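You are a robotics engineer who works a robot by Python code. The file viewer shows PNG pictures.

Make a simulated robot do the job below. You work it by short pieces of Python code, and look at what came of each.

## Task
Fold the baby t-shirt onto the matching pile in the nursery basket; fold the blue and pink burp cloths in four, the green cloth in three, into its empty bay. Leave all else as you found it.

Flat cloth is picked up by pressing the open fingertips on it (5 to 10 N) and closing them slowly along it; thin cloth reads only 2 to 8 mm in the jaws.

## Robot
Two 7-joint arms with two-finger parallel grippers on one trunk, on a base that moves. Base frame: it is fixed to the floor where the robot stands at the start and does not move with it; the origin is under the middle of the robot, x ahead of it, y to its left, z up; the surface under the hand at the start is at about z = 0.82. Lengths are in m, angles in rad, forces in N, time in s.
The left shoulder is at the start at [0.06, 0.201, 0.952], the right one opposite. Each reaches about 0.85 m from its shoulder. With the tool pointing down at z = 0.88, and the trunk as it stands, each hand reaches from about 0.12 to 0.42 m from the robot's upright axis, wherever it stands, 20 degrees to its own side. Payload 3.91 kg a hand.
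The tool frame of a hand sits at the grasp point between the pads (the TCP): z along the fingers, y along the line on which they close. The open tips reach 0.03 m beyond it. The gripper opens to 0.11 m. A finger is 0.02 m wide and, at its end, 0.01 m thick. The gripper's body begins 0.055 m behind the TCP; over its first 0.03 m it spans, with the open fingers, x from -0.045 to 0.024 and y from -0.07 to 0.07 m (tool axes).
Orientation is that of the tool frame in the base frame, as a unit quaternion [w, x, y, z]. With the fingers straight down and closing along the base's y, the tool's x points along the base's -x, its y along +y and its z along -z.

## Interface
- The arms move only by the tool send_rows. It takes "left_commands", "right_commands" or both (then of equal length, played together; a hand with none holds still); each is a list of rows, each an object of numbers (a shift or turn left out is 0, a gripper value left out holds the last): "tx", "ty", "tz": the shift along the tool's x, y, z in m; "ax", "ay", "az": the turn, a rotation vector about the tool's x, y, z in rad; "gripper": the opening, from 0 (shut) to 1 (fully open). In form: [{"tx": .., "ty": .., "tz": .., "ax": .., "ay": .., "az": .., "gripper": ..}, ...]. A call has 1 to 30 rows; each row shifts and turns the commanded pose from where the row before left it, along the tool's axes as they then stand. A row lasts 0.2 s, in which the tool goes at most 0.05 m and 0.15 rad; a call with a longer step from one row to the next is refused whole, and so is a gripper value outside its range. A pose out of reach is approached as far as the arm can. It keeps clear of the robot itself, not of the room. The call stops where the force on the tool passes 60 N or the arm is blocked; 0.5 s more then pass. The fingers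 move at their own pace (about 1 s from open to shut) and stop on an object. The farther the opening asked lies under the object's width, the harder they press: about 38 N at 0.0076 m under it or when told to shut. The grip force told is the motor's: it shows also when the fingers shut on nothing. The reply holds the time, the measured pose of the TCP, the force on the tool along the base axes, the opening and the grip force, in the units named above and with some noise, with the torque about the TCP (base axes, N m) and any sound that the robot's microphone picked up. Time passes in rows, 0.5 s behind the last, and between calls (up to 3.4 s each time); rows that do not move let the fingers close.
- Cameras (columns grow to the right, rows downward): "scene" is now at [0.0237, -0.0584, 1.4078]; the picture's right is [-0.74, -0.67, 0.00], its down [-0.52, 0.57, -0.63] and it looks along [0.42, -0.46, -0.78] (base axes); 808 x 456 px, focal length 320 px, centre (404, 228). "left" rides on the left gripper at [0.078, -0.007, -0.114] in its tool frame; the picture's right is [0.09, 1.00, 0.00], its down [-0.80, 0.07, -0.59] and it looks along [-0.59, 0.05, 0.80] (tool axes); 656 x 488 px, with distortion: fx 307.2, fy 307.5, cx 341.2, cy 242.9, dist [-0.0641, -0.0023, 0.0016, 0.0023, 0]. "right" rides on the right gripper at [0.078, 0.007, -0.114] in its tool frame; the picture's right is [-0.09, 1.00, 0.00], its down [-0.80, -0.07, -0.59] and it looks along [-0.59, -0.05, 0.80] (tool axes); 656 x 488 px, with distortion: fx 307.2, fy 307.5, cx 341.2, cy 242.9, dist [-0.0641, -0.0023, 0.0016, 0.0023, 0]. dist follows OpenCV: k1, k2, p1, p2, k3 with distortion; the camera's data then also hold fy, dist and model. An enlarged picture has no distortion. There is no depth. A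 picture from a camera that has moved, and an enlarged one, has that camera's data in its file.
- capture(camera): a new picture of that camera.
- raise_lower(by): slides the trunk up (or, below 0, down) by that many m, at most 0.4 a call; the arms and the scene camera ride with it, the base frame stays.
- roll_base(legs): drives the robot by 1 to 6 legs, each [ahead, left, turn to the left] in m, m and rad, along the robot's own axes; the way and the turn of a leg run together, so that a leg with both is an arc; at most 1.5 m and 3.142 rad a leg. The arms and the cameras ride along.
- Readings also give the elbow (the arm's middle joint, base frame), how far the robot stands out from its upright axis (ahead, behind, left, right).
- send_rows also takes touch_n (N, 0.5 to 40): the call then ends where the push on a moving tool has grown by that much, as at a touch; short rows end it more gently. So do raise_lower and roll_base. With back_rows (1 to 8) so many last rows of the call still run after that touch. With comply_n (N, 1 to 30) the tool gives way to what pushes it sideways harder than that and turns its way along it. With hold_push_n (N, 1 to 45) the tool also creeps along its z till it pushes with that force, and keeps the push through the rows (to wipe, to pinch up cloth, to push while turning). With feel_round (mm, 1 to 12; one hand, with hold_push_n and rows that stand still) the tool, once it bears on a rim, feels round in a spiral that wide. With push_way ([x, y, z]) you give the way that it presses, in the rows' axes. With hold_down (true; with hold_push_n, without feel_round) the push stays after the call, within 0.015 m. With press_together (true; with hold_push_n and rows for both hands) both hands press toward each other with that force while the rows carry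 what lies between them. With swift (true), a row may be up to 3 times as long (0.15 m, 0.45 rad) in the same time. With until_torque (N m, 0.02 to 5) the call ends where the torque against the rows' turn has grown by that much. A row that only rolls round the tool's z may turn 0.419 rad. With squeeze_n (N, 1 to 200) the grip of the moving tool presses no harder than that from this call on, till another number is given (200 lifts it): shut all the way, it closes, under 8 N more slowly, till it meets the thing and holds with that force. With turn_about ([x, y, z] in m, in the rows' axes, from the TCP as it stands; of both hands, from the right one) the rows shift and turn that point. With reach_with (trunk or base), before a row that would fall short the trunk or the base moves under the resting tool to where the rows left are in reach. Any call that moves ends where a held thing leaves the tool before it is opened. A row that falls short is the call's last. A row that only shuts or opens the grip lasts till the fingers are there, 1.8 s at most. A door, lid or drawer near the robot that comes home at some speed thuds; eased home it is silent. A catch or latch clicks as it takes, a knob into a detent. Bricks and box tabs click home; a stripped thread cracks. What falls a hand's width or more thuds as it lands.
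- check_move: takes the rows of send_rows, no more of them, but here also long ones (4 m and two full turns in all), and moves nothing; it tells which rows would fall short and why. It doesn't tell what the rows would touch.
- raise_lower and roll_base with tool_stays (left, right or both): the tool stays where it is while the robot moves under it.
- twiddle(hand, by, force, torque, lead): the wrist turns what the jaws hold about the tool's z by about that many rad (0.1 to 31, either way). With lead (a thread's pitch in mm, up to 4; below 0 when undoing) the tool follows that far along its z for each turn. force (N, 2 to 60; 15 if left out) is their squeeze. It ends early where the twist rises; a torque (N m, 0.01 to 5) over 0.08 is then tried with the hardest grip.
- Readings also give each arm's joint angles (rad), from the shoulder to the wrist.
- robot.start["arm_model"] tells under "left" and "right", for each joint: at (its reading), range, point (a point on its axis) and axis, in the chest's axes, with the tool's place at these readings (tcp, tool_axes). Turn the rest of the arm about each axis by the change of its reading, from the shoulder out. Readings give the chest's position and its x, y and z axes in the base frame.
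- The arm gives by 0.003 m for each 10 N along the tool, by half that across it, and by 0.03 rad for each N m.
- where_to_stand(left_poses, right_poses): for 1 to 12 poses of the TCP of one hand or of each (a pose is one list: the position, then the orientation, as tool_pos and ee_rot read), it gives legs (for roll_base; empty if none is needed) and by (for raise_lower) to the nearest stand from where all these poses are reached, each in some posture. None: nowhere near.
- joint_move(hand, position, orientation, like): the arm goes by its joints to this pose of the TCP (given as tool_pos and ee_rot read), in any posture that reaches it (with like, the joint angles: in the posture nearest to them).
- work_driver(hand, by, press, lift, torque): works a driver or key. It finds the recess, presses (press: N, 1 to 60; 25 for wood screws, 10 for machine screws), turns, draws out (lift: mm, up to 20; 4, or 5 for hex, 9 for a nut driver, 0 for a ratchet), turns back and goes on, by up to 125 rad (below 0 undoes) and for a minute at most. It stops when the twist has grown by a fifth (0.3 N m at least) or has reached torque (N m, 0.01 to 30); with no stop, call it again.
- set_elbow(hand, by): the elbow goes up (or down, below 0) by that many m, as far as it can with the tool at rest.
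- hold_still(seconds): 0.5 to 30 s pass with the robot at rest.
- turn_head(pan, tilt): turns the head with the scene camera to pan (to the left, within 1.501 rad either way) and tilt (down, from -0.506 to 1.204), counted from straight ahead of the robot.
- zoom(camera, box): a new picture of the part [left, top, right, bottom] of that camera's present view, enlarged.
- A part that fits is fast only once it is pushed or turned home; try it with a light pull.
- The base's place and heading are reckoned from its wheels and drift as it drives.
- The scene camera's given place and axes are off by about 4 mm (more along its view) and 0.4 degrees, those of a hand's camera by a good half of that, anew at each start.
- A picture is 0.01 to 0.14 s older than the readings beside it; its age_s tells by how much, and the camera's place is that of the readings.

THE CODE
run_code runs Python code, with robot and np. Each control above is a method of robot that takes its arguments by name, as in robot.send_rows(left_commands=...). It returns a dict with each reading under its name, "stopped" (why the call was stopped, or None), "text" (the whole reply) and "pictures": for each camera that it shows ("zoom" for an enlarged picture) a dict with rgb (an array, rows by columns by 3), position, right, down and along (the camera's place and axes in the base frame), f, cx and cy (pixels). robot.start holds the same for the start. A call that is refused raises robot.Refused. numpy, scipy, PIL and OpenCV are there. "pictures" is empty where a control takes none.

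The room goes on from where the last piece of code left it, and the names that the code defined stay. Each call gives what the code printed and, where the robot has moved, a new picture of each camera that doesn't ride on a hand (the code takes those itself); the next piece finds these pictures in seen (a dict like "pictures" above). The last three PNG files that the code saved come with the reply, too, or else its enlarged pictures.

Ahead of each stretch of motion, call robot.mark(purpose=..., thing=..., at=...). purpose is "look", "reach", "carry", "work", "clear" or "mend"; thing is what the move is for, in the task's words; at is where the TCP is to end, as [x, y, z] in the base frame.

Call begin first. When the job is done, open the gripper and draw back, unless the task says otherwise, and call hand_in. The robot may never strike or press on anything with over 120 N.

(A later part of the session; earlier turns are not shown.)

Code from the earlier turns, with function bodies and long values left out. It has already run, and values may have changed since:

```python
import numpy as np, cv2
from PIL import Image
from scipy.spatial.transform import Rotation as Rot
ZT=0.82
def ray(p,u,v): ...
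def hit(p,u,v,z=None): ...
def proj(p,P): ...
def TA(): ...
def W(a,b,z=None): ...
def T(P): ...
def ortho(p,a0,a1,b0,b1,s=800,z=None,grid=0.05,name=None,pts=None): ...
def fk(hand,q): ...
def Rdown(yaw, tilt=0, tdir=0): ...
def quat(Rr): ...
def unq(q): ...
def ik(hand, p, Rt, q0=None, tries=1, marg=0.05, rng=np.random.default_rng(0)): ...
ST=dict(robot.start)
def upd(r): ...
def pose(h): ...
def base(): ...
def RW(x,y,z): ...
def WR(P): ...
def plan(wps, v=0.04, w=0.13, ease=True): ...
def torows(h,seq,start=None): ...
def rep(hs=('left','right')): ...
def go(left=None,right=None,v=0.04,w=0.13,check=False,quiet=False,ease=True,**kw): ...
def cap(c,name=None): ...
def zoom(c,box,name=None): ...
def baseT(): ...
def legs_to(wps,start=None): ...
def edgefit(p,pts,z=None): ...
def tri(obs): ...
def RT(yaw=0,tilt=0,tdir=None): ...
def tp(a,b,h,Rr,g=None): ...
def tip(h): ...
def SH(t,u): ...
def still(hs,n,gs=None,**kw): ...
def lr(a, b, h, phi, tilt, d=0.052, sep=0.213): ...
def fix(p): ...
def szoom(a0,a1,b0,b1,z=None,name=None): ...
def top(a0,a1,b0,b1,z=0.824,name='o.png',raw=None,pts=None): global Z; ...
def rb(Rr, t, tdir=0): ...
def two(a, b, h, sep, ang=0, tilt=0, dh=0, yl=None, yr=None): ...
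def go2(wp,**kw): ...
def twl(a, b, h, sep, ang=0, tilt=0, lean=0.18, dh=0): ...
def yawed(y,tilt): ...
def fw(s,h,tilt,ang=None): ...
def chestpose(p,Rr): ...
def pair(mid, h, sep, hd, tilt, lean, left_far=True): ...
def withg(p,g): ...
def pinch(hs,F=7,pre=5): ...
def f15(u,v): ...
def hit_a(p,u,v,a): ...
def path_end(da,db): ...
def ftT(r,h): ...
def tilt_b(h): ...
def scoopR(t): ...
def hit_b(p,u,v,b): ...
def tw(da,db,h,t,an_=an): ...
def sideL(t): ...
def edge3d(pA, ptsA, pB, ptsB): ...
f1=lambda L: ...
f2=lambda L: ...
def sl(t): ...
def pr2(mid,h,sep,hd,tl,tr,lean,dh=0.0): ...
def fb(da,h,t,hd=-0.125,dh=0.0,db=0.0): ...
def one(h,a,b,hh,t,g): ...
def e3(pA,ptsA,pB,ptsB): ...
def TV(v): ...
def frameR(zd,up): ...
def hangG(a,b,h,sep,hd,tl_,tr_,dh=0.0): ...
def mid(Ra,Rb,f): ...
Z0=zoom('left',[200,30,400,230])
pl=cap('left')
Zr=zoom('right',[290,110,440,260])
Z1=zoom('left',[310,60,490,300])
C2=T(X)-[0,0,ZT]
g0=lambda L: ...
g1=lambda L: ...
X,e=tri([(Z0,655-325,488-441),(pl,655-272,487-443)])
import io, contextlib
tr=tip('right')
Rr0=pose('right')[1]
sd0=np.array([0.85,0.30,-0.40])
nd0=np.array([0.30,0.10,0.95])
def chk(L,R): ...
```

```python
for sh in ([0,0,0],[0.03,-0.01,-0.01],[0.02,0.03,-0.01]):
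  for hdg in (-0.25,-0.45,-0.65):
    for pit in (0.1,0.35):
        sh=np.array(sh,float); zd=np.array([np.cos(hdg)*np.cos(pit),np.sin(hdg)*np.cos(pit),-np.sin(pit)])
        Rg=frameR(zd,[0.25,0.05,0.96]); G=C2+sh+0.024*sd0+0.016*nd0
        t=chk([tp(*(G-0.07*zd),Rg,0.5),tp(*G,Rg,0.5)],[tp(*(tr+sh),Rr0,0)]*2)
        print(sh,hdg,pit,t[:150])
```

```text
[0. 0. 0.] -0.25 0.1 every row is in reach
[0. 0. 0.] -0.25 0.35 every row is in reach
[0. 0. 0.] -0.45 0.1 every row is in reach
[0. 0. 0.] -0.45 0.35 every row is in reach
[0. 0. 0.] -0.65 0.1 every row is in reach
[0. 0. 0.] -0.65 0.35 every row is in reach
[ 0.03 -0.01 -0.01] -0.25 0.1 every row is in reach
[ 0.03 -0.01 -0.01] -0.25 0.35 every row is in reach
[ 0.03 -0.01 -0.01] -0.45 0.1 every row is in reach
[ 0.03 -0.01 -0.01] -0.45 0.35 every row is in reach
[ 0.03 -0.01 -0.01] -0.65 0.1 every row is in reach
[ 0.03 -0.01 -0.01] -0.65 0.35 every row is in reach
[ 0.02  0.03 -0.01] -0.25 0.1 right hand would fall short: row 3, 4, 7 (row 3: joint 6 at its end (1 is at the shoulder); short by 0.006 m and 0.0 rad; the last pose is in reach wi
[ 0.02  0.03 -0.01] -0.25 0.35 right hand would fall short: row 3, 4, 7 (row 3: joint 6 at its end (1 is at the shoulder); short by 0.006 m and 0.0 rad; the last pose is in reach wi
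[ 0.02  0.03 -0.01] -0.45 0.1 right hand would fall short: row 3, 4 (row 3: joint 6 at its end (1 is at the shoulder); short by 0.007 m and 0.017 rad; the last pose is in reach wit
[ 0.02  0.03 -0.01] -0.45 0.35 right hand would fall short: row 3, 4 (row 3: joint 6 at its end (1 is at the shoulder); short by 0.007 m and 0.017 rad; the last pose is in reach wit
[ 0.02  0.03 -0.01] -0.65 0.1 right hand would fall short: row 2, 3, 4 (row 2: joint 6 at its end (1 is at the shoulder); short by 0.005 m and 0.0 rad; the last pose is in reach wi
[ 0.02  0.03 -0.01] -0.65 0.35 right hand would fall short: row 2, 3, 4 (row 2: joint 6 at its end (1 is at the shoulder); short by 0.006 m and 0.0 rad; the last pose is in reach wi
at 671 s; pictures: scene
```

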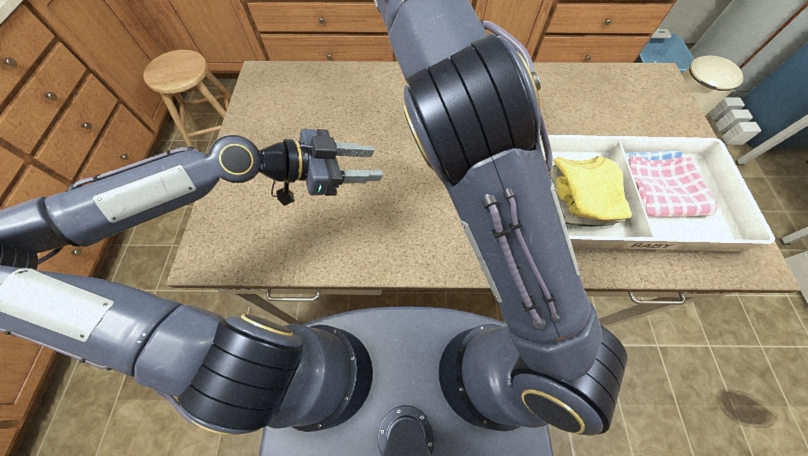

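```python
hdg,pit=-0.27,0.3
zd=np.array([np.cos(hdg)*np.cos(pit),np.sin(hdg)*np.cos(pit),-np.sin(pit)]); RlG=frameR(zd,[0.25,0.03,0.96])
G=C2+0.026*sd0+0.016*nd0; print(G)
robot.mark(purpose='reach',thing='green burp cloth',at=list(tp(*G,RlG)[0]))
L=[tp(*(G-0.065*zd),RlG,0.5)]
r=go(left=L,check=True,v=0.03,w=0.1)
if 'every row' in r['text']: go(left=L,v=0.03,w=0.1)
pl2=cap('left'); Image.fromarray(pl2['rgb'][::-1,::-1]).save('l1.png')
print(np.array([655,487])-proj(pl2,W(C2[0],C2[1],ZT+C2[2])[None])[0])
```

```text
[0.26145871 0.79343717 0.16474907]
check 12 every row is in reach
left T [0.1745 0.8164 1.013 ] F [-0.3  2.7  3.1] w 0.054 gf 0.0 elb [0.31 0.23 1.28] q [-0.2   0.86  0.74  2.41  0.72 -1.55 -0.7 ]
 err left [0.8 1.2 0.2] 0.002 rows 12
["left joints allow a turn about the tool's z of: [3.142, -4.538]"]
[335.85769951 339.24429675]
at 674 s; pictures: scene, l1.png
```

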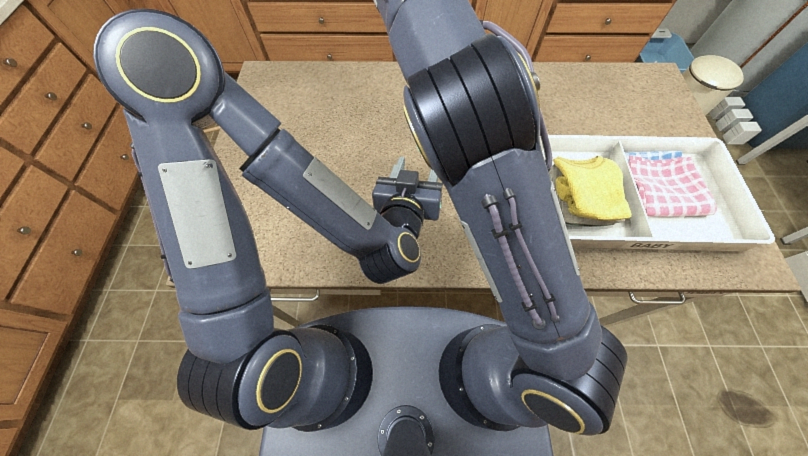

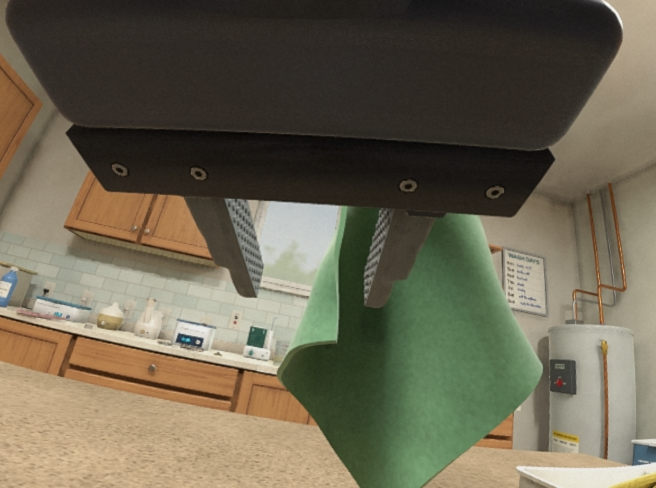

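```python
G2=G+np.array([-0.001,-0.004,-0.001])
go(left=[tp(*G2,RlG,0.5)],v=0.02,quiet=True)
Z0=zoom('left',[190,60,490,290])
robot.mark(purpose='work',thing='green burp cloth',at=list(pose('left')[0]))
still(['left'],5,gs=[0.35,0.2,0.08,0,0]); rep()
Z1=zoom('left',[190,60,490,290]); Image.fromarray(np.hstack([Z0['rgb'][::-1,::-1],Z1['rgb'][::-1,::-1]])).save('h.png')
```

```text
left T [0.2331 0.7972 0.993 ] F [-0.1  2.8  3.1] w 0.0043 gf 5.3 elb [0.32 0.23 1.26] q [-0.15  0.94  0.65  2.24  0.58 -1.42 -0.77]
right T [0.284  0.7392 1.1974] F [-0.3  0.6  0. ] w 0.0034 gf 13.1 elb [ 0.24 -0.06  1.3 ] q [-0.89  1.02 -0.88  0.72 -0.35  2.01 -1.3 ]
at 683 s; pictures: scene, h.png
```

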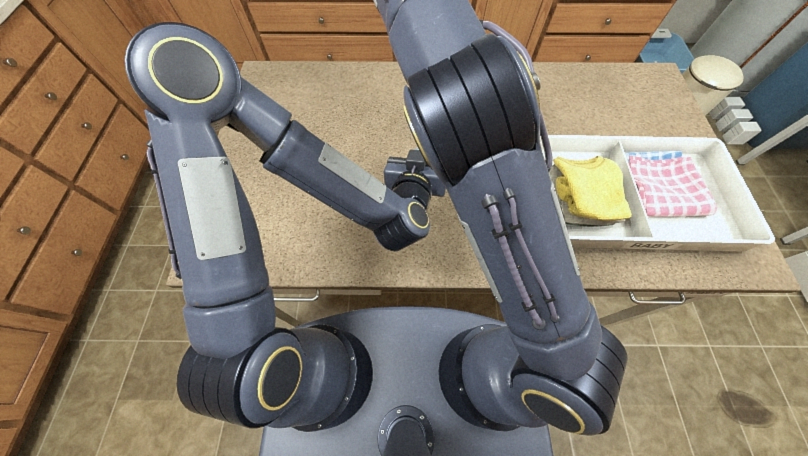

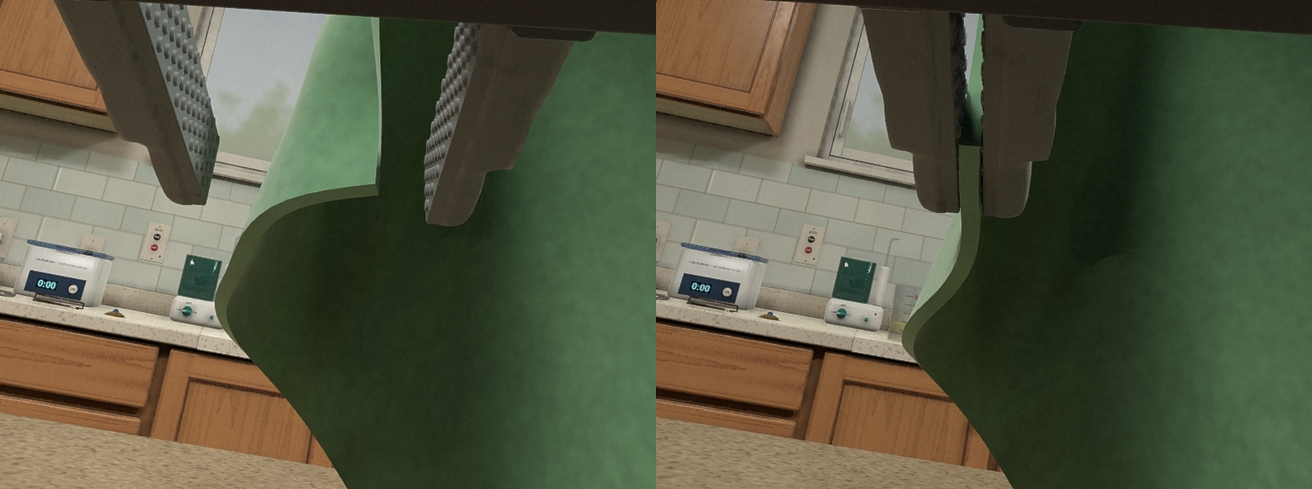

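```python
still(['left'],2,gs=[0,0]); rep(['left'])
fin=hangG(0.28,0.80,0.335,0.2,0.7,0.1,0.1)
tl,tr=tip('left'),tip('right'); RLc,RRc=pose('left')[1],pose('right')[1]
fl=T(fin[0][0]+fin[0][1].apply([0,0,0.03]))-[0,0,ZT]; fr=T(fin[1][0]+fin[1][1].apply([0,0,0.03]))-[0,0,ZT]
m1=(tp(*(tl+[0.0,0.05,0.04]),mid(RLc,RT(-0.9,1.0),0.9)),tp(*(0.5*tr+0.5*fr),mid(RRc,fin[1][1],0.5)))
m2=(tp(*(0.35*tl+0.65*fl+[0,0.01,0]),mid(RT(-0.9,1.0),fin[0][1],0.55)),tp(*(0.2*tr+0.8*fr),mid(RRc,fin[1][1],0.85)))
for m in (m1,m2,fin): print(np.linalg.norm((m[0][0]+m[0][1].apply([0,0,0.03]))-(m[1][0]+m[1][1].apply([0,0,0.03]))))
robot.mark(purpose='carry',thing='green burp cloth',at=list(fin[0][0]))
go2([m1,m2,fin],v=0.025,w=0.1)
Za=fix(zoom('scene',[290,0,560,200],'a.png'))
pl=cap('left'); pr=cap('right')
Image.fromarray(np.hstack([pl['rgb'][::-1,::-1],pr['rgb'][::-1,::-1]])).save('h.png')
```

```text
left T [0.2331 0.7972 0.993 ] F [-0.1  2.7  3.1] w 0.0043 gf 5.6 elb [0.32 0.23 1.26] q [-0.15  0.94  0.65  2.24  0.58 -1.42 -0.77]
0.1909507825990251
0.17854927624166025
0.20000000000000004
check 18 every row is in reach
left T [0.2135 0.8752 1.1841] F [-0.2  1.2  0.5] w 0.0043 gf 5.7 elb [0.15 0.19 1.38] q [-0.89  0.47 -0.35  1.3  -0.24  1.56 -0.25]
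right T [0.3428 0.722  1.1838] F [ 0.2 -0.2  0.2] w 0.0034 gf 12.9 elb [ 0.25 -0.18  1.34] q [-0.55  0.73 -0.45  0.79  0.    1.65 -2.13]
 err left [-0.7 -0.2 -0.8] 0.003 rows 18
 err right [-0.7  0.3 -1.1] 0.006 rows 18
["left joints allow a turn about the tool's z of: [2.967, -4.189]", "right joints allow a turn about the tool's z of: [5.411, -0.873]"]
at 690 s; pictures: scene, a.png, h.png
```

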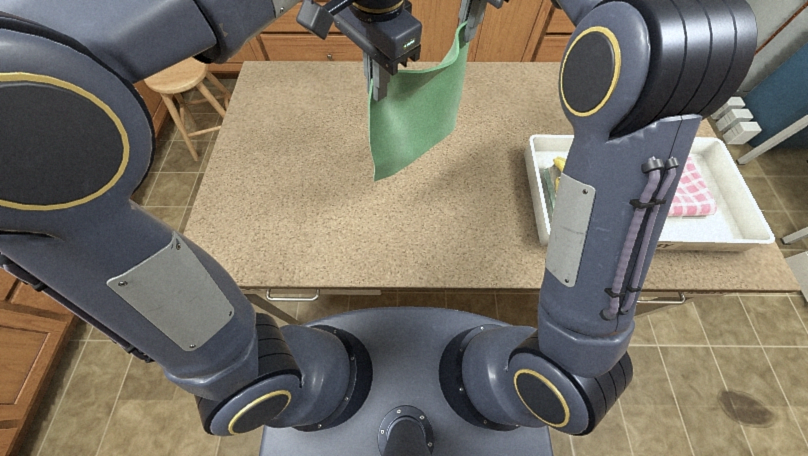

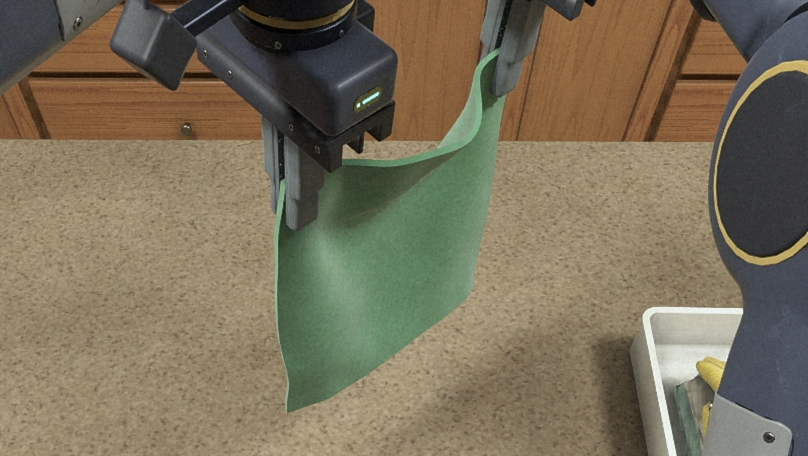

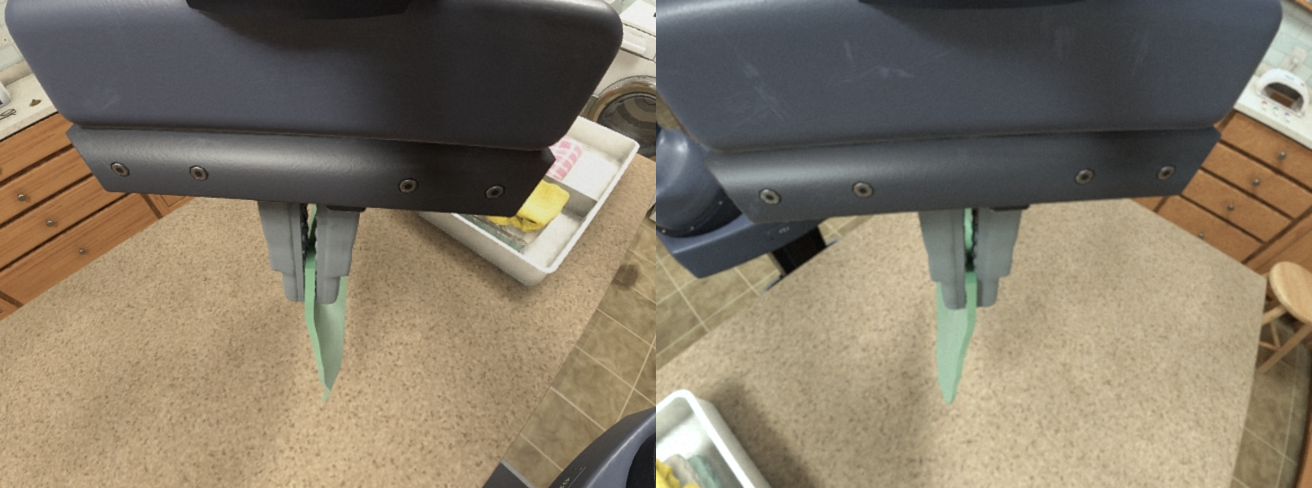

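```python
X1,e1=tri([(pl,655-326,487-403),(Za,287,411)]); X2,e2=tri([(pr,655-293,487-405),(Za,465,302)])
print(T(X1)-[0,0,ZT],e1,T(X2)-[0,0,ZT],e2,np.linalg.norm(X1-X2),tip('left'),tip('right'))
X3,e3_=tri([(pl,655-309,487-268),(Za,282,182)]); p,Rq=pose('left'); print('left corner in tool',Rq.inv().apply(X3-p).round(4),e3_)
Zl=zoom('left',[280,130,400,260]); Zr=zoom('right',[280,130,400,260])
Image.fromarray(np.hstack([Zl['rgb'][::-1,::-1],Zr['rgb'][::-1,::-1]])).save('h.png')
# emulate the bay poses: base at (-0.24,0.33) heading -0.05 there
B0=baseT(); print(B0)
def emu(a,b,bx=(-0.25,0.33,-0.05)):
    d=np.array([a-bx[0],b-bx[1]]); th=B0[2]-bx[2]; c,s_=np.cos(th),np.sin(th)
    return np.array([B0[0]+c*d[0]-s_*d[1],B0[1]+s_*d[0]+c*d[1]])
hb=np.pi/2-0.06
for bx in [(-0.25,0.33,-0.05),(-0.27,0.33,-0.05)]:
    seq=[(0.205,0.20,0.31,0),(0.205,0.20,0.24,0),(0.208,0.10,0.14,-0.1),(0.205,0.24,0.10,0.0),(0.208,0.15,0.07,0.6)]
    wp=[pr2(emu(a,b,bx),h,0.21,hb,t,t,0.0) for a,b,h,t in seq]
    print(bx,chk([w[0] for w in wp],[w[1] for w in wp]))
```

```text
[0.20485935 0.90040246 0.12518049] [0.0006 0.0006] [0.35874487 0.711549   0.08984542] [0.0027 0.0027] 0.24616041553013934 [0.21576029 0.87718461 0.33424422] [0.34523658 0.72391988 0.33395991]
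left corner in tool [ 0.009   0.0016 -0.0013] [0.0001 0.0001]
[-0.21965144  0.86030989 -0.05417298]
(-0.25, 0.33, -0.05) left hand would fall short: row 5, 6, 7, 8 (row 5: the arm would meet the other arm; short by 0.004 m and 0.017 rad; another posture of the arm reaches the last pose; with reach_with the robot looks for a place from which the rows are in reach)
(-0.27, 0.33, -0.05) left hand would fall short: row 5, 6, 7 (row 5: the arm would meet the other arm; short by 0.006 m and 0.035 rad; another posture of the arm reaches the last pose; with reach_with the robot looks for a place from which the rows are in reach)
at 690 s; pictures: scene, h.png
```

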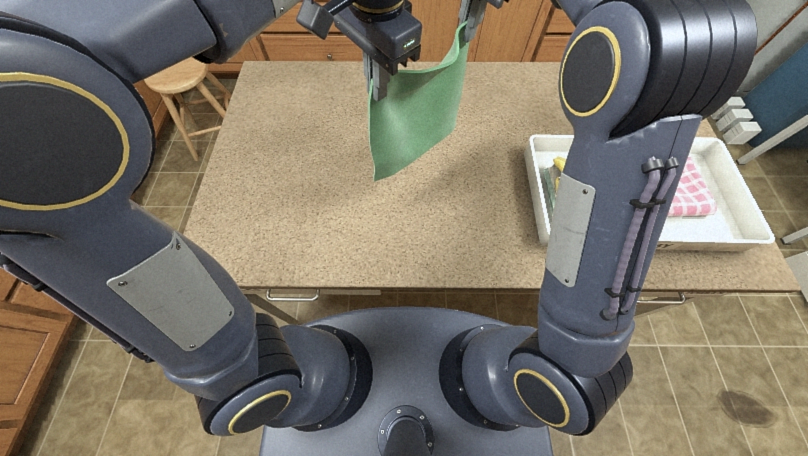

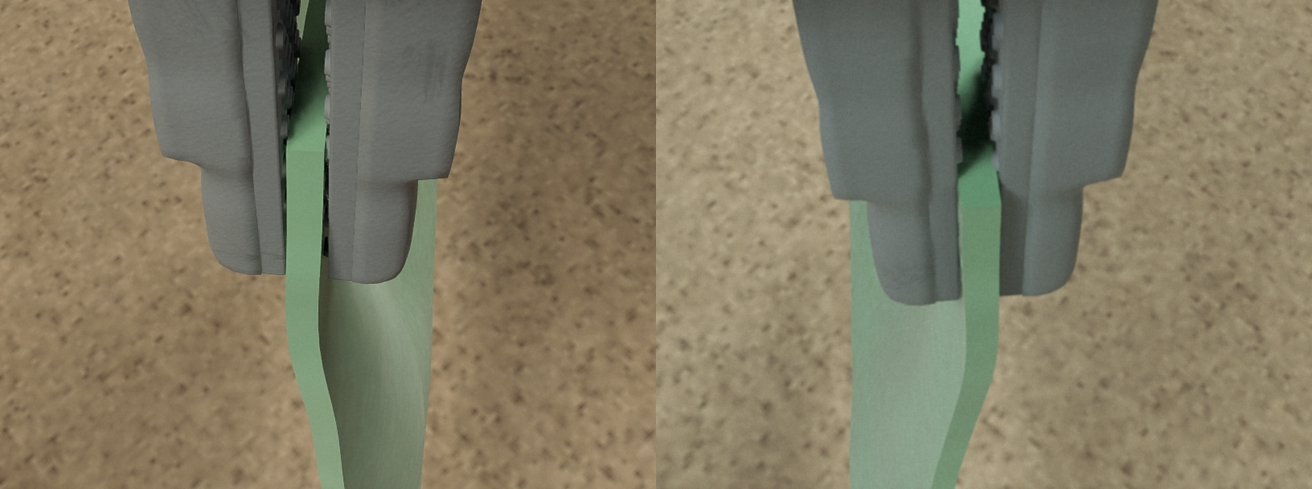

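```python
robot.mark(purpose='carry',thing='green burp cloth',at=list(pose('right')[0]))
upd(robot.set_elbow(hand='right',by=-0.06)); rep()
for bx in [(-0.26,0.33,-0.05)]:
  for sg in (1,-1):
    seq=[(0.205,0.20,0.31,0),(0.205,0.20,0.24,0),(0.208,0.17+0.07*-sg,0.14,-0.1*-sg),(0.205,0.17+0.07*sg,0.11,0.0),(0.208,0.17-0.02*sg,0.065,0.7*sg)]
    wp=[pr2(emu(a,b,bx),h,0.21,hb,t,t,0.0) for a,b,h,t in seq]
    print(bx,sg,chk([w[0] for w in wp],[w[1] for w in wp]))
```

```text
left T [0.2137 0.8756 1.1839] F [-0.3  1.3  0.5] w 0.0043 gf 5.6 elb [0.15 0.19 1.38] q [-0.89  0.47 -0.35  1.3  -0.24  1.57 -0.25]
right T [0.3431 0.723  1.1831] F [-0.2 -0.3 -0.1] w 0.0034 gf 12.9 elb [ 0.27 -0.06  1.28] q [-0.79  1.09 -1.7   0.79  1.01  1.87 -2.52]
(-0.26, 0.33, -0.05) 1 left hand would fall short: row 3, 4, 5, 6, 7 (row 3: the arm would meet the other arm; short by 0.026 m and 0.087 rad; another posture of the arm reaches the last pose; with reach_with the robot looks for a place from which the rows are in reach)
(-0.26, 0.33, -0.05) -1 left hand would fall short: row 3, 4, 5, 6, 7 (row 3: the arm would meet the other arm; short by 0.026 m and 0.087 rad; another posture of the arm reaches the last pose; with reach_with the robot looks for a place from which the rows are in reach)
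at 692 s; pictures: scene
```

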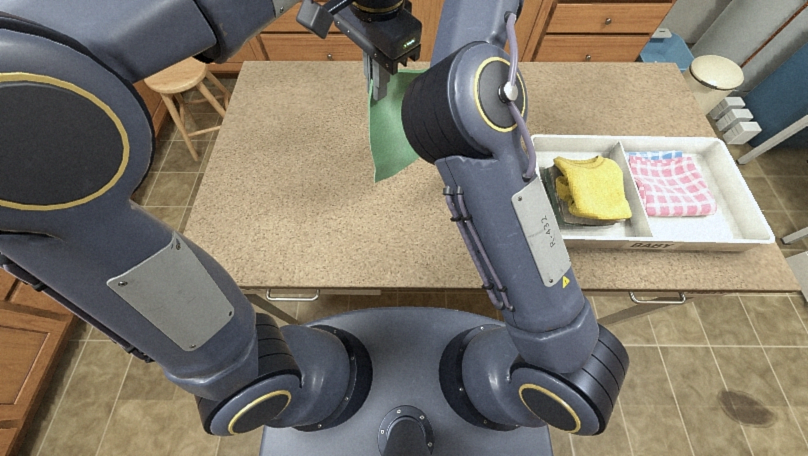

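```python
def selfmotion(h,q0,q3s):
    p0,R0,_,_=fk(h,q0); q=np.array(q0,float); out=[]
    for q3 in q3s:
        for k in np.linspace(q[2],q3,12)[1:]:
            q[2]=k
            for it in range(20):
                pp,Rm,P,A=fk(h,q); e=np.r_[p0-pp,0.3*Rot.from_matrix(R0@Rm.T).as_rotvec()]
                if np.linalg.norm(e)<1e-5: break
                J=np.vstack([np.cross(A,pp-P).T,0.3*A.T]); idx=[0,1,3,4,5,6]
                q[idx]+=np.linalg.solve(J[:,idx],e)
        out.append(q.copy())
    return out
def dev(h,qa,qb):
    pa,Ra,_,_=fk(h,qa); pm,Rm,_,_=fk(h,(np.array(qa)+qb)/2); return ((pm-pa)*1000).round(0), round(Rot.from_matrix(Rm@Ra.T).magnitude(),3)
qr=np.array(ST['right_joint angles']); ql=np.array(ST['left_joint angles'])
S_=selfmotion('right',qr,[-1.2,-0.6,0.0,0.5,0.9]); prev=qr
for q in S_: print(q.round(2),fk('right',q)[2][3].round(2),dev('right',prev,q),dev('right',qr,q)); prev=q
S2=selfmotion('left',ql,[0.0,0.3,0.6]); prev=ql
for q in S2: print(q.round(2),fk('left',q)[2][3].round(2),dev('left',prev,q),dev('left',ql,q)); prev=q
```

```text
[-0.77  0.9  -1.2   0.79  0.57  1.72 -2.37] [ 0.25 -0.1   0.26] (array([ 0., -4., -4.]), 0.024) (array([ 0., -4., -4.]), 0.024)
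[-0.61  0.75 -0.6   0.79  0.11  1.65 -2.18] [ 0.25 -0.16  0.28] (array([-0., -2., -8.]), 0.028) (array([ -0., -14., -25.]), 0.103)
[-0.37  0.7   0.    0.79 -0.29  1.67 -2.  ] [ 0.26 -0.21  0.27] (array([-0.,  1., -7.]), 0.022) (array([ -4., -18., -59.]), 0.217)
[-0.17  0.74  0.5   0.79 -0.62  1.74 -1.86] [ 0.28 -0.25  0.25] (array([-1.,  2., -4.]), 0.015) (array([-12., -15., -92.]), 0.333)
[-0.03  0.82  0.9   0.79 -0.9   1.83 -1.76] [ 0.3  -0.27  0.22] (array([-1.,  2., -2.]), 0.011) (array([ -23.,   -4., -120.]), 0.443)
[-0.66  0.45  0.    1.3  -0.38  1.6  -0.14] [0.17 0.22 0.32] (array([-0., -1., -2.]), 0.007) (array([-0., -1., -2.]), 0.007)
[-0.46  0.46  0.3   1.3  -0.49  1.64 -0.06] [0.19 0.24 0.31] (array([-0., -1., -1.]), 0.005) (array([-0., -2., -6.]), 0.022)
[-0.28  0.5   0.6   1.3  -0.61  1.69  0.03] [0.22 0.26 0.29] (array([-0., -1., -1.]), 0.006) (array([ -2.,  -6., -12.]), 0.049)
at 692 s; pictures: none, as the robot has not moved
```

```python
robot.mark(purpose='mend',thing='green burp cloth',at=list(pose('right')[0]))
p,Rq=pose('right')
upd(robot.set_elbow(hand='right',by=0.06)); rep(['right'])
qr=np.array(ST['right_joint angles']); q=selfmotion('right',qr,[0.55])[0]; print(dev('right',qr,q))
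if np.linalg.norm(dev('right',qr,q)[0])<45:
    r=upd(robot.joint_move(hand='right',position=[float(x) for x in p],orientation=[float(x) for x in quat(Rq)],like=[float(x) for x in q])); print(r['stopped'])
rep()
for bx in [(-0.26,0.33,-0.05)]:
  for sg in (1,-1):
    seq=[(0.205,0.20,0.31,0),(0.205,0.20,0.24,0),(0.208,0.17+0.07*-sg,0.14,-0.1*-sg),(0.205,0.17+0.07*sg,0.11,0.0),(0.208,0.17-0.02*sg,0.065,0.7*sg)]
    wp=[pr2(emu(a,b,bx),h,0.21,hb,t,t,0.0) for a,b,h,t in seq]
    print(bx,sg,chk([w[0] for w in wp],[w[1] for w in wp]))
```

```text
right T [0.3429 0.7218 1.1837] F [-0.1 -0.4  0. ] w 0.0034 gf 13.3 elb [ 0.25 -0.14  1.33] q [-0.68  0.8  -0.84  0.78  0.28  1.67 -2.25]
(array([ -4.,   8., -34.]), 0.116)
None
left T [0.2135 0.8749 1.1841] F [-0.4  1.2  0.8] w 0.0043 gf 5.5 elb [0.15 0.19 1.38] q [-0.89  0.47 -0.35  1.3  -0.24  1.56 -0.25]
right T [0.3428 0.7233 1.1831] F [-0.1 -0.4  0. ] w 0.0034 gf 13.3 elb [ 0.28 -0.26  1.3 ] q [-0.16  0.74  0.52  0.79 -0.64  1.74 -1.86]
(-0.26, 0.33, -0.05) 1 every row is in reach
(-0.26, 0.33, -0.05) -1 every row is in reach
at 697 s; pictures: scene
```

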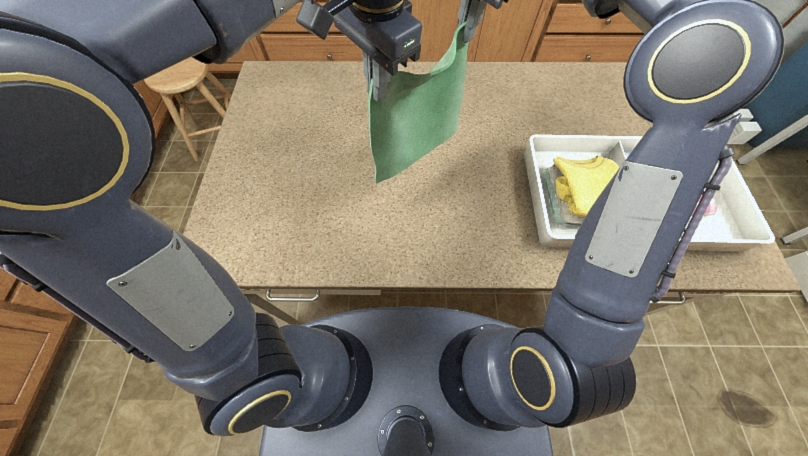

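```python
bx=(-0.26,0.33,-0.05)
wp=[pr2(emu(0.205,0.20,bx),0.335,0.209,hb,-0.45,-0.45,0.0)]
robot.mark(purpose='carry',thing='green burp cloth',at=list(wp[-1][0][0]))
go2(wp,v=0.03,w=0.1)
pl=cap('left'); pr=cap('right')
Zl=zoom('left',[200,20,480,260]); Zr=zoom('right',[200,20,480,260])
Image.fromarray(np.hstack([Zl['rgb'][::-1,::-1],Zr['rgb'][::-1,::-1]])).save('h.png')
Za=fix(zoom('scene',[380,0,620,220],'a.png')); print(tip('left'),tip('right'))
```

```text
check 11 left hand would fall short: row 8, 9 (row 8: the arm would meet the other arm; short by 0.014 m and 0.087 rad; another posture of the arm reaches the last pose; with reach_with the robot looks for a place from which the rows are in reach)
right hand would fall short: row 9 (row 9: the arm would meet the other arm; short by 0.001 m and 0.052 rad; another posture of the arm reaches the last pose; with reach_with the robot looks for a place from which the rows are in reach)
NOT MOVED
[0.21566363 0.87688352 0.33424422] [0.34520039 0.72508302 0.33325127]
at 697 s; pictures: scene, h.png, a.png
```

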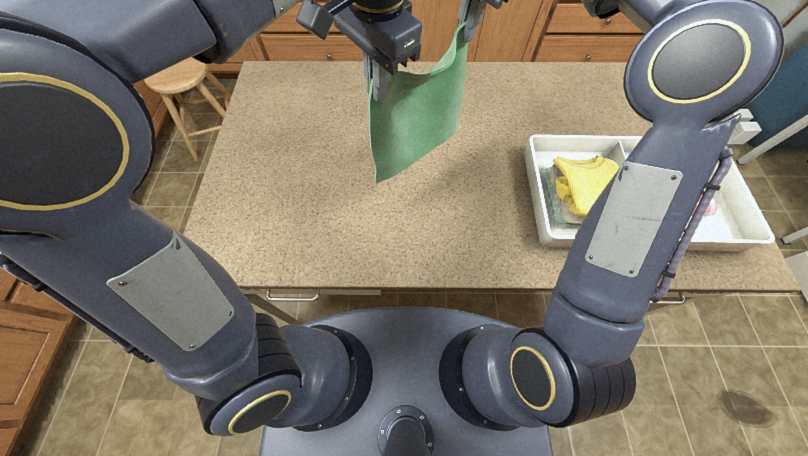

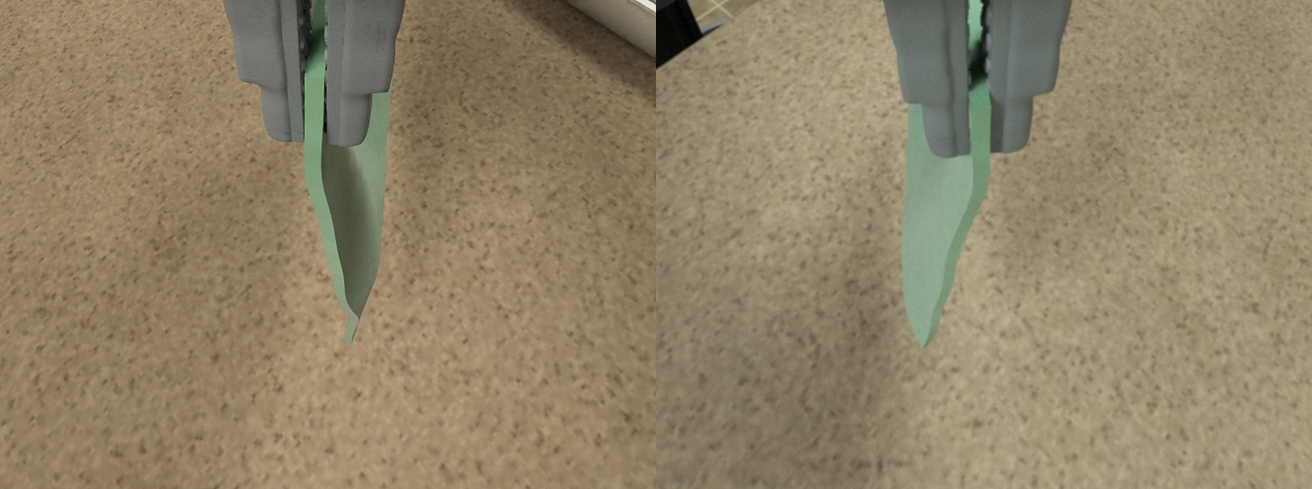

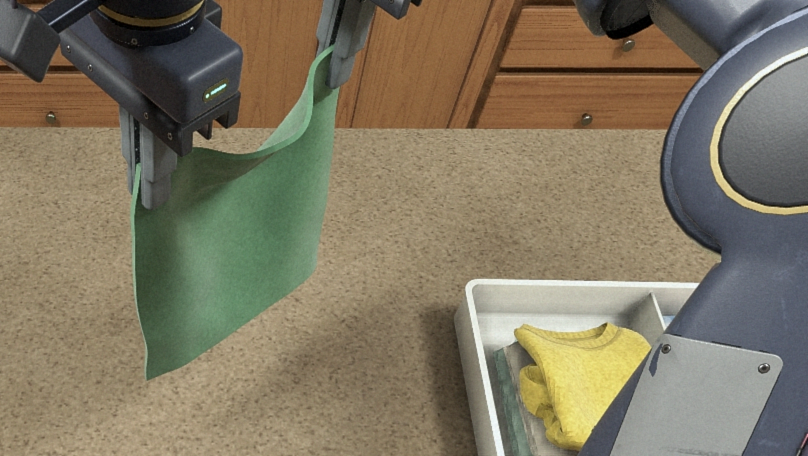

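```python
wp=[pr2(emu(0.205,0.22,bx),0.33,0.209,hb,0.55,0.55,0.0)]
robot.mark(purpose='carry',thing='green burp cloth',at=list(wp[-1][0][0]))
go2(wp,v=0.03,w=0.1)
pl=cap('left'); pr=cap('right')
Zl=zoom('left',[150,20,530,300]); Zr=zoom('right',[150,20,530,300])
Image.fromarray(np.hstack([Zl['rgb'][::-1,::-1],Zr['rgb'][::-1,::-1]])).save('h.png')
Za=fix(zoom('scene',[360,0,600,220],'a.png')); print(tip('left'),tip('right'))
```

```text
check 11 every row is in reach
left T [0.1391 0.7385 1.1751] F [0.6 0.  0.1] w 0.0042 gf 5.5 elb [0.13 0.   1.32] q [-1.29  1.   -0.71  0.89 -0.1   2.    0.63]
right T [0.3488 0.7253 1.1753] F [ 0.1 -0.9 -0.3] w 0.0034 gf 13.4 elb [ 0.29 -0.32  1.27] q [ 0.16  0.78  0.84  0.85 -0.38  1.59 -2.68]
 err left [ 0.7 -0.1 -0.5] 0.002 rows 11
 err right [ 0.6  1.1 -0.3] 0.004 rows 11
["left joints allow a turn about the tool's z of: [3.665, -2.443]", "right joints allow a turn about the tool's z of: [1.222, -0.349]"]
[0.14013176 0.75414585 0.32952675] [0.3497887  0.74102623 0.32975664]
at 702 s; pictures: scene, h.png, a.png
```

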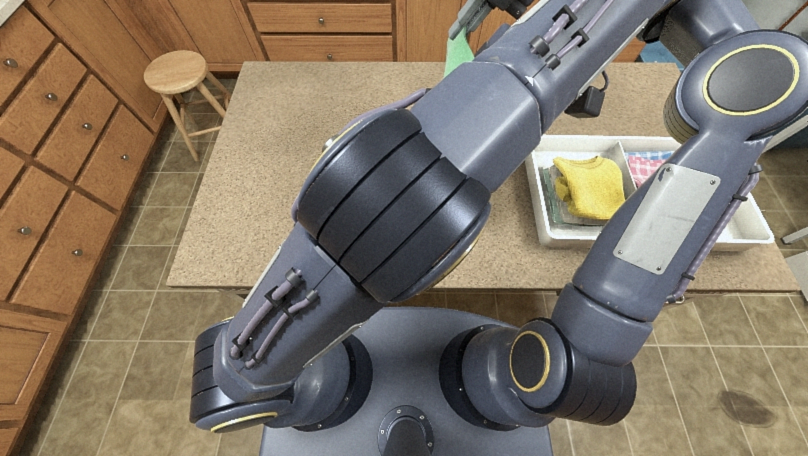

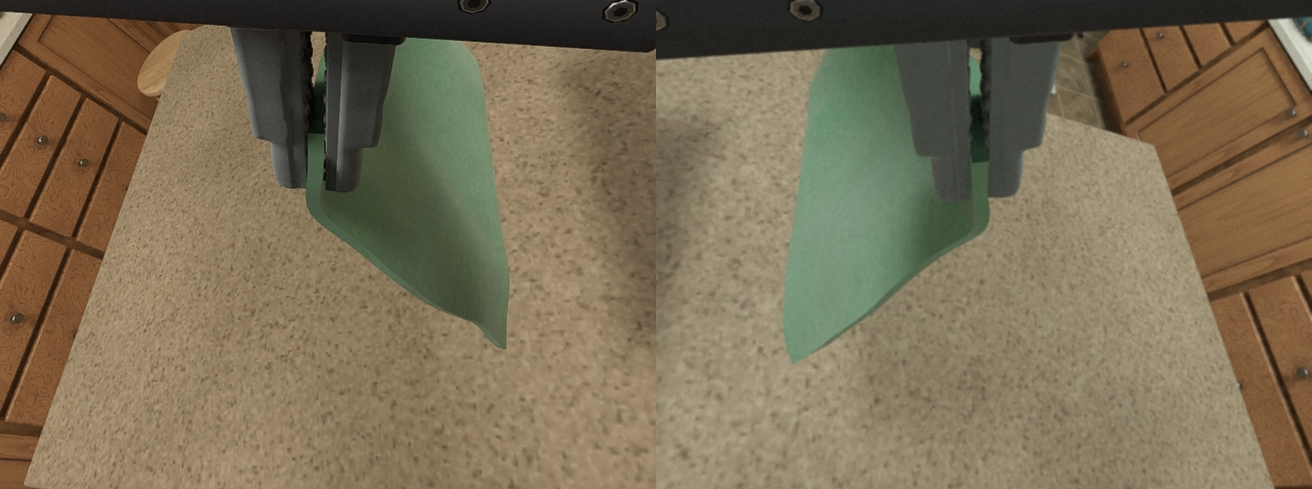

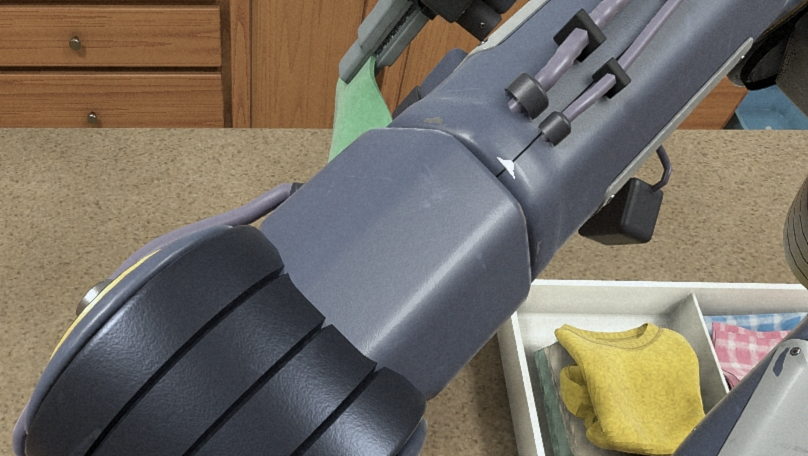

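```python
def hit_plane(p,u,v,P0,n):
    d=ray(p,u,v); o=np.array(p['position']); return o+d*((P0-o)@n)/(d@n)
for nm,Zx,pts,off in [('left',Zl,[(314,135),(312,190),(318,218),(360,255),(420,295),(480,325),(505,348)],0.011),('right',Zr,[(325,160),(327,205),(322,228),(280,262),(210,315),(137,362)],0.016)]:
    p,Rq=pose(nm); n=Rq.apply([1,0,0]); P0=p+n*off; t0=p+Rq.apply([0,0,0.03]); fw=TV([np.cos(hb),np.sin(hb),0])
    print(nm,[(round((hit_plane(Zx,655-u,488-v,P0,n)-t0)@fw,3),round((hit_plane(Zx,655-u,488-v,P0,n)-t0)[2],3)) for u,v in pts])
```

```text
left [(np.float64(-0.018), np.float64(0.031)), (np.float64(0.0), np.float64(0.004)), (np.float64(0.01), np.float64(-0.015)), (np.float64(0.013), np.float64(-0.052)), (np.float64(0.012), np.float64(-0.11)), (np.float64(0.003), np.float64(-0.17)), (np.float64(0.006), np.float64(-0.23))]
right [(np.float64(-0.018), np.float64(0.028)), (np.float64(-0.003), np.float64(0.005)), (np.float64(0.005), np.float64(-0.011)), (np.float64(0.007), np.float64(-0.045)), (np.float64(0.01), np.float64(-0.124)), (np.float64(0.008), np.float64(-0.244))]
at 702 s; pictures: none, as the robot has not moved
```

```python
from scipy.optimize import minimize
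import time
def simZ(path,c=0.03,ky=1e9,L=0.222,n=28,mu=0.6,release=True,snap=None):
    l=L/n; B=c**3; r=0.002; kc=400.0
    I,J=np.triu_indices(n,3)
    def nodes(th,h0): 
        d=np.c_[np.sin(th),-np.cos(th)]*l; return np.vstack([h0,h0+np.cumsum(d,0)])
    # dense path
    P=np.array(path,float); seg=np.r_[0,np.cumsum(np.linalg.norm(np.diff(P[:,:2],axis=0),axis=1)+0.02*np.abs(np.diff(P[:,2])))]
    ss=np.linspace(0,seg[-1],int(seg[-1]/0.004)+2); Q=np.c_[[np.interp(ss,seg,P[:,k]) for k in range(3)]].T
    th=np.zeros(n); pl_=np.zeros(n); Xp=nodes(th,Q[0,:2]); Np=np.zeros(n+1); out=[]; Sp=None
    def contacts(X):
        A=X[1:][J]; a=X[:-1][I]; b=X[1:][I]; ab=b-a; t=np.clip(((A-a)*ab).sum(1)/(l*l),0,1); v=A-a-t[:,None]*ab; d=np.linalg.norm(v,axis=1)+1e-12
        m=d<3*r; return J[m]+1,I[m],t[m],v[m]/d[m,None],3*r-d[m]
    for k,q in enumerate(Q):
        def f(th):
            X=nodes(th,q[:2]); dth=np.diff(np.r_[q[2],th])-pl_
            E=B/(2*l)*(dth**2).sum()+l*X[1:,1].sum(); G=np.zeros_like(X); G[1:,1]+=l
            pen=np.maximum(0,r-X[:,1]); E+=kc/2*(pen**2).sum(); G[:,1]-=kc*pen
            dx=X[:,0]-Xp[:,0]; sq=np.sqrt(dx**2+2e-4**2); E+=(mu*Np*sq).sum(); G[:,0]+=mu*Np*dx/sq
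            j,i,t,nv,pe=contacts(X)
            if len(j):
                E+=kc/8*(pe**2).sum(); g=-(kc/4*pe)[:,None]*nv
                np.add.at(G,j,g); np.add.at(G,i,-g*(1-t)[:,None]); np.add.at(G,i+1,-g*t[:,None])
            if Sp is not None:
                j,i,t,nv,pe=Sp; tv=np.c_[-nv[:,1],nv[:,0]]; D=X-Xp; u=((D[j]-D[i]*(1-t)[:,None]-D[i+1]*t[:,None])*tv).sum(1); sq=np.sqrt(u**2+2e-4**2); N=kc/4*pe*mu
                E+=(N*sq).sum(); g=(N*u/sq)[:,None]*tv
                np.add.at(G,j,g); np.add.at(G,i,-g*(1-t)[:,None]); np.add.at(G,i+1,-g*t[:,None])
            D=X-Xp; E+=0.02*(D**2).sum(); G+=0.04*D
            Gc=np.cumsum(G[:0:-1],0)[::-1]; g=l*(Gc[:,0]*np.cos(th)+Gc[:,1]*np.sin(th))
            m=B/l*dth; g+=m; g[:-1]-=m[1:]
            return E*1e3,g*1e3
        for rep_ in range(2):
            th=minimize(f,th,jac=True,method='L-BFGS-B',options=dict(maxiter=120,maxcor=30)).x
            X=nodes(th,q[:2]); Np=0.5*Np+0.5*kc*np.maximum(0,r-X[:,1]); cc=contacts(X); Sp=cc if len(cc[0]) else None
            dth=np.diff(np.r_[q[2],th]); e=dth-pl_; pl_+=e-np.clip(e,-ky*l,ky*l)
        Xp=X
        out.append((ss[k],X.copy(),q.copy()))
    return [out[np.argmin([abs(o[0]-s_) for o in out])] for s_ in seg]
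def drawZ(rows,name):
    ims=[]
    for lab,res in rows:
        row=[]
        for s_,X,q in res:
            im=np.full((190,200,3),255,np.uint8); f=lambda p:(int(100+p[0]*750),int(180-p[1]*750))
            cv2.line(im,(0,180),(200,180),(150,150,150),1)
            for x in (-0.041,0.041): cv2.line(im,f((x,0)),f((x,0.06)),(200,200,255),1)
            cv2.polylines(im,[np.array([f(p) for p in X])],False,(0,130,0),2)
            cv2.line(im,f(X[0]),f(X[0]-0.03*np.array([np.sin(q[2]),-np.cos(q[2])])),(200,0,0),2); cv2.putText(im,lab,(2,12),0,0.4,(0,0,0),1); row.append(im)
        ims.append(np.hstack(row))
    Image.fromarray(np.vstack(ims)).save(name)
# y is toward +b (left); the end lands at the left, the hands finish at the right
pathA=[(0.05,0.23,0),(0.03,0.215,0),(-0.03,0.17,0),(-0.075,0.115,0),(-0.02,0.10,0),(0.05,0.075,0),(0.075,0.045,0.2),(0.03,0.055,0.5),(-0.015,0.03,0.7)]
t0=time.time(); rows=[]
for c,ky in [(0.02,1e9),(0.03,1e9),(0.04,1e9),(0.04,45)]:
    rows.append(('c%.3f ky%d'%(c,min(ky,999)),simZ(pathA,c,ky)[1:]))
drawZ(rows,'sim.png'); print(time.time()-t0)
```

```text
6.273692846298218
at 702 s; pictures: sim.png
```

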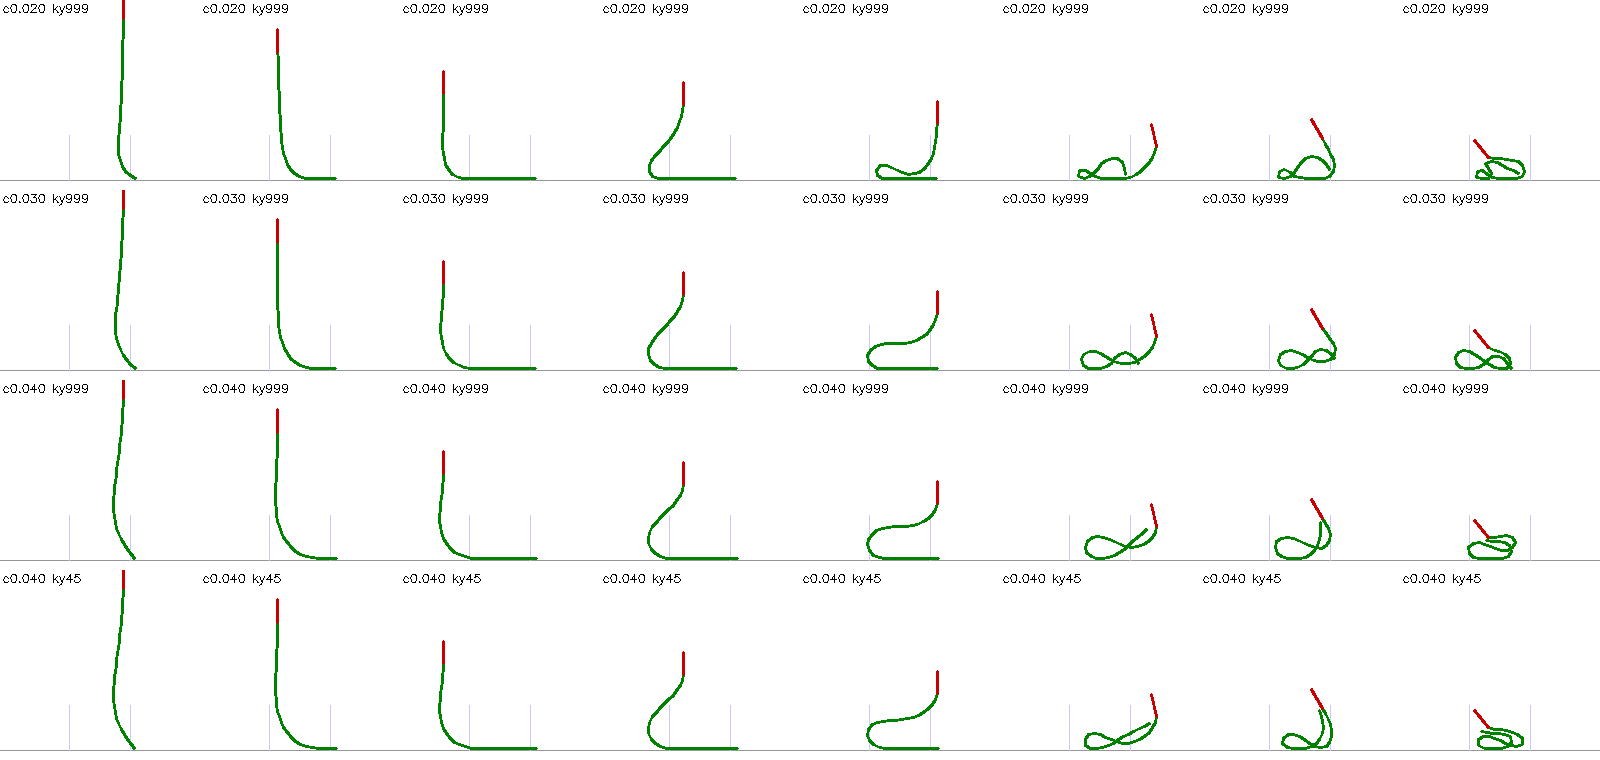

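```python
print(baseT())
rep()
```

```text
[-0.21965144  0.86030989 -0.05417298]
left T [0.1391 0.7385 1.1751] F [0.6 0.  0.1] w 0.0042 gf 5.5 elb [0.13 0.   1.32] q [-1.29  1.   -0.71  0.89 -0.1   2.    0.63]
right T [0.3488 0.7253 1.1753] F [ 0.1 -0.9 -0.3] w 0.0034 gf 13.4 elb [ 0.29 -0.32  1.27] q [ 0.16  0.78  0.84  0.85 -0.38  1.59 -2.68]
at 702 s; pictures: none, as the robot has not moved
```

```python
robot.mark(purpose="carry",thing="green cloth",at=[float(x) for x in W(0.205,0.22,ZT+0.35)])
r=upd(robot.roll_base(legs=legs_to([(-0.26,0.33,-0.05)])))
print(r['stopped'],baseT()); rep()
print(tip('left'),tip('right'))
pl=cap('left'); pr_=cap('right')
Image.fromarray(np.hstack([pl['rgb'][::-1,::-1],pr_['rgb'][::-1,::-1]])).save('h.png')
```

```text
None [-0.26719805  0.32846806 -0.06417298]
left T [0.0949 0.2016 1.1755] F [0.2 0.  0.1] w 0.0042 gf 5.2 elb [0.14 0.01 1.32] q [-1.29  1.   -0.71  0.89 -0.1   2.01  0.63]
right T [0.304  0.1849 1.1754] F [ 0.  -0.7 -0.4] w 0.0034 gf 12.7 elb [ 0.29 -0.32  1.27] q [ 0.16  0.78  0.84  0.85 -0.38  1.59 -2.68]
[0.09620183 0.21722871 0.32993076] [0.30525841 0.20058191 0.32986045]
at 706 s; pictures: scene, h.png
```

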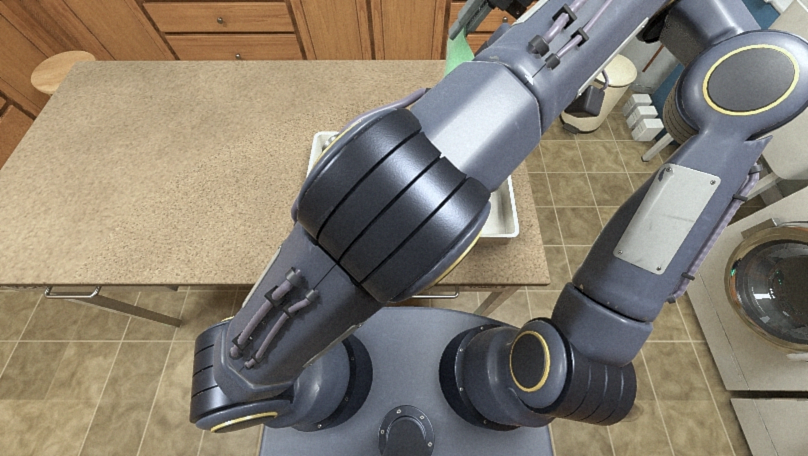

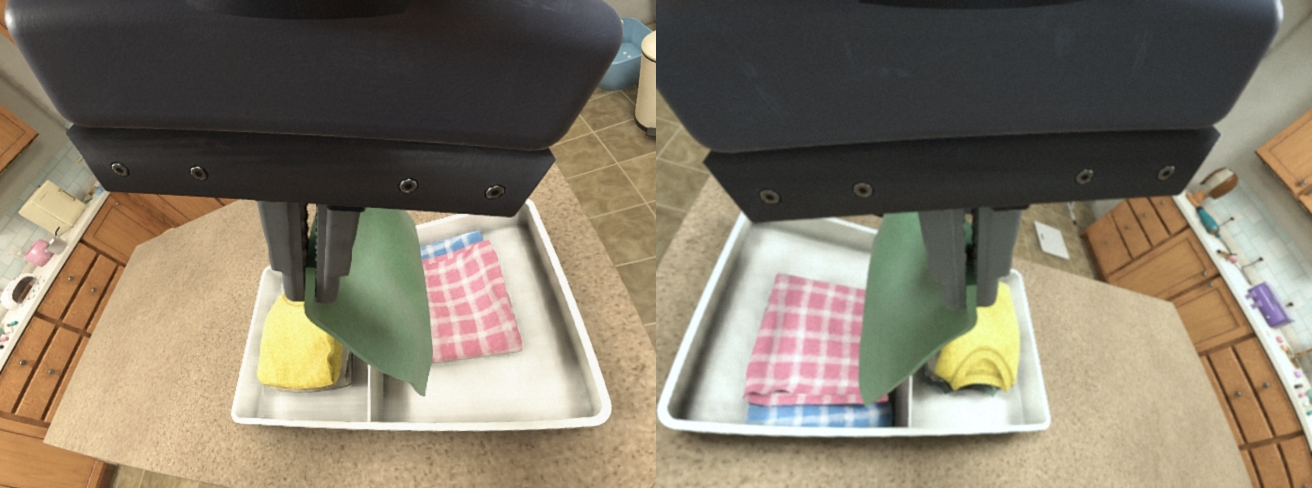

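```python
ims=[]
for p in (pl,pr_):
    row=[]
    for hh in (0.065,0.028):
        ortho(p,0.02,0.40,0.0,0.36,s=1500,z=ZT+hh,grid=0.02,name='t.png'); row.append(np.array(Image.open('t.png')))
    ims.append(np.hstack(row))
Image.fromarray(np.vstack(ims)).save('o.png')
```

```text
at 706 s; pictures: t.png, o.png
```

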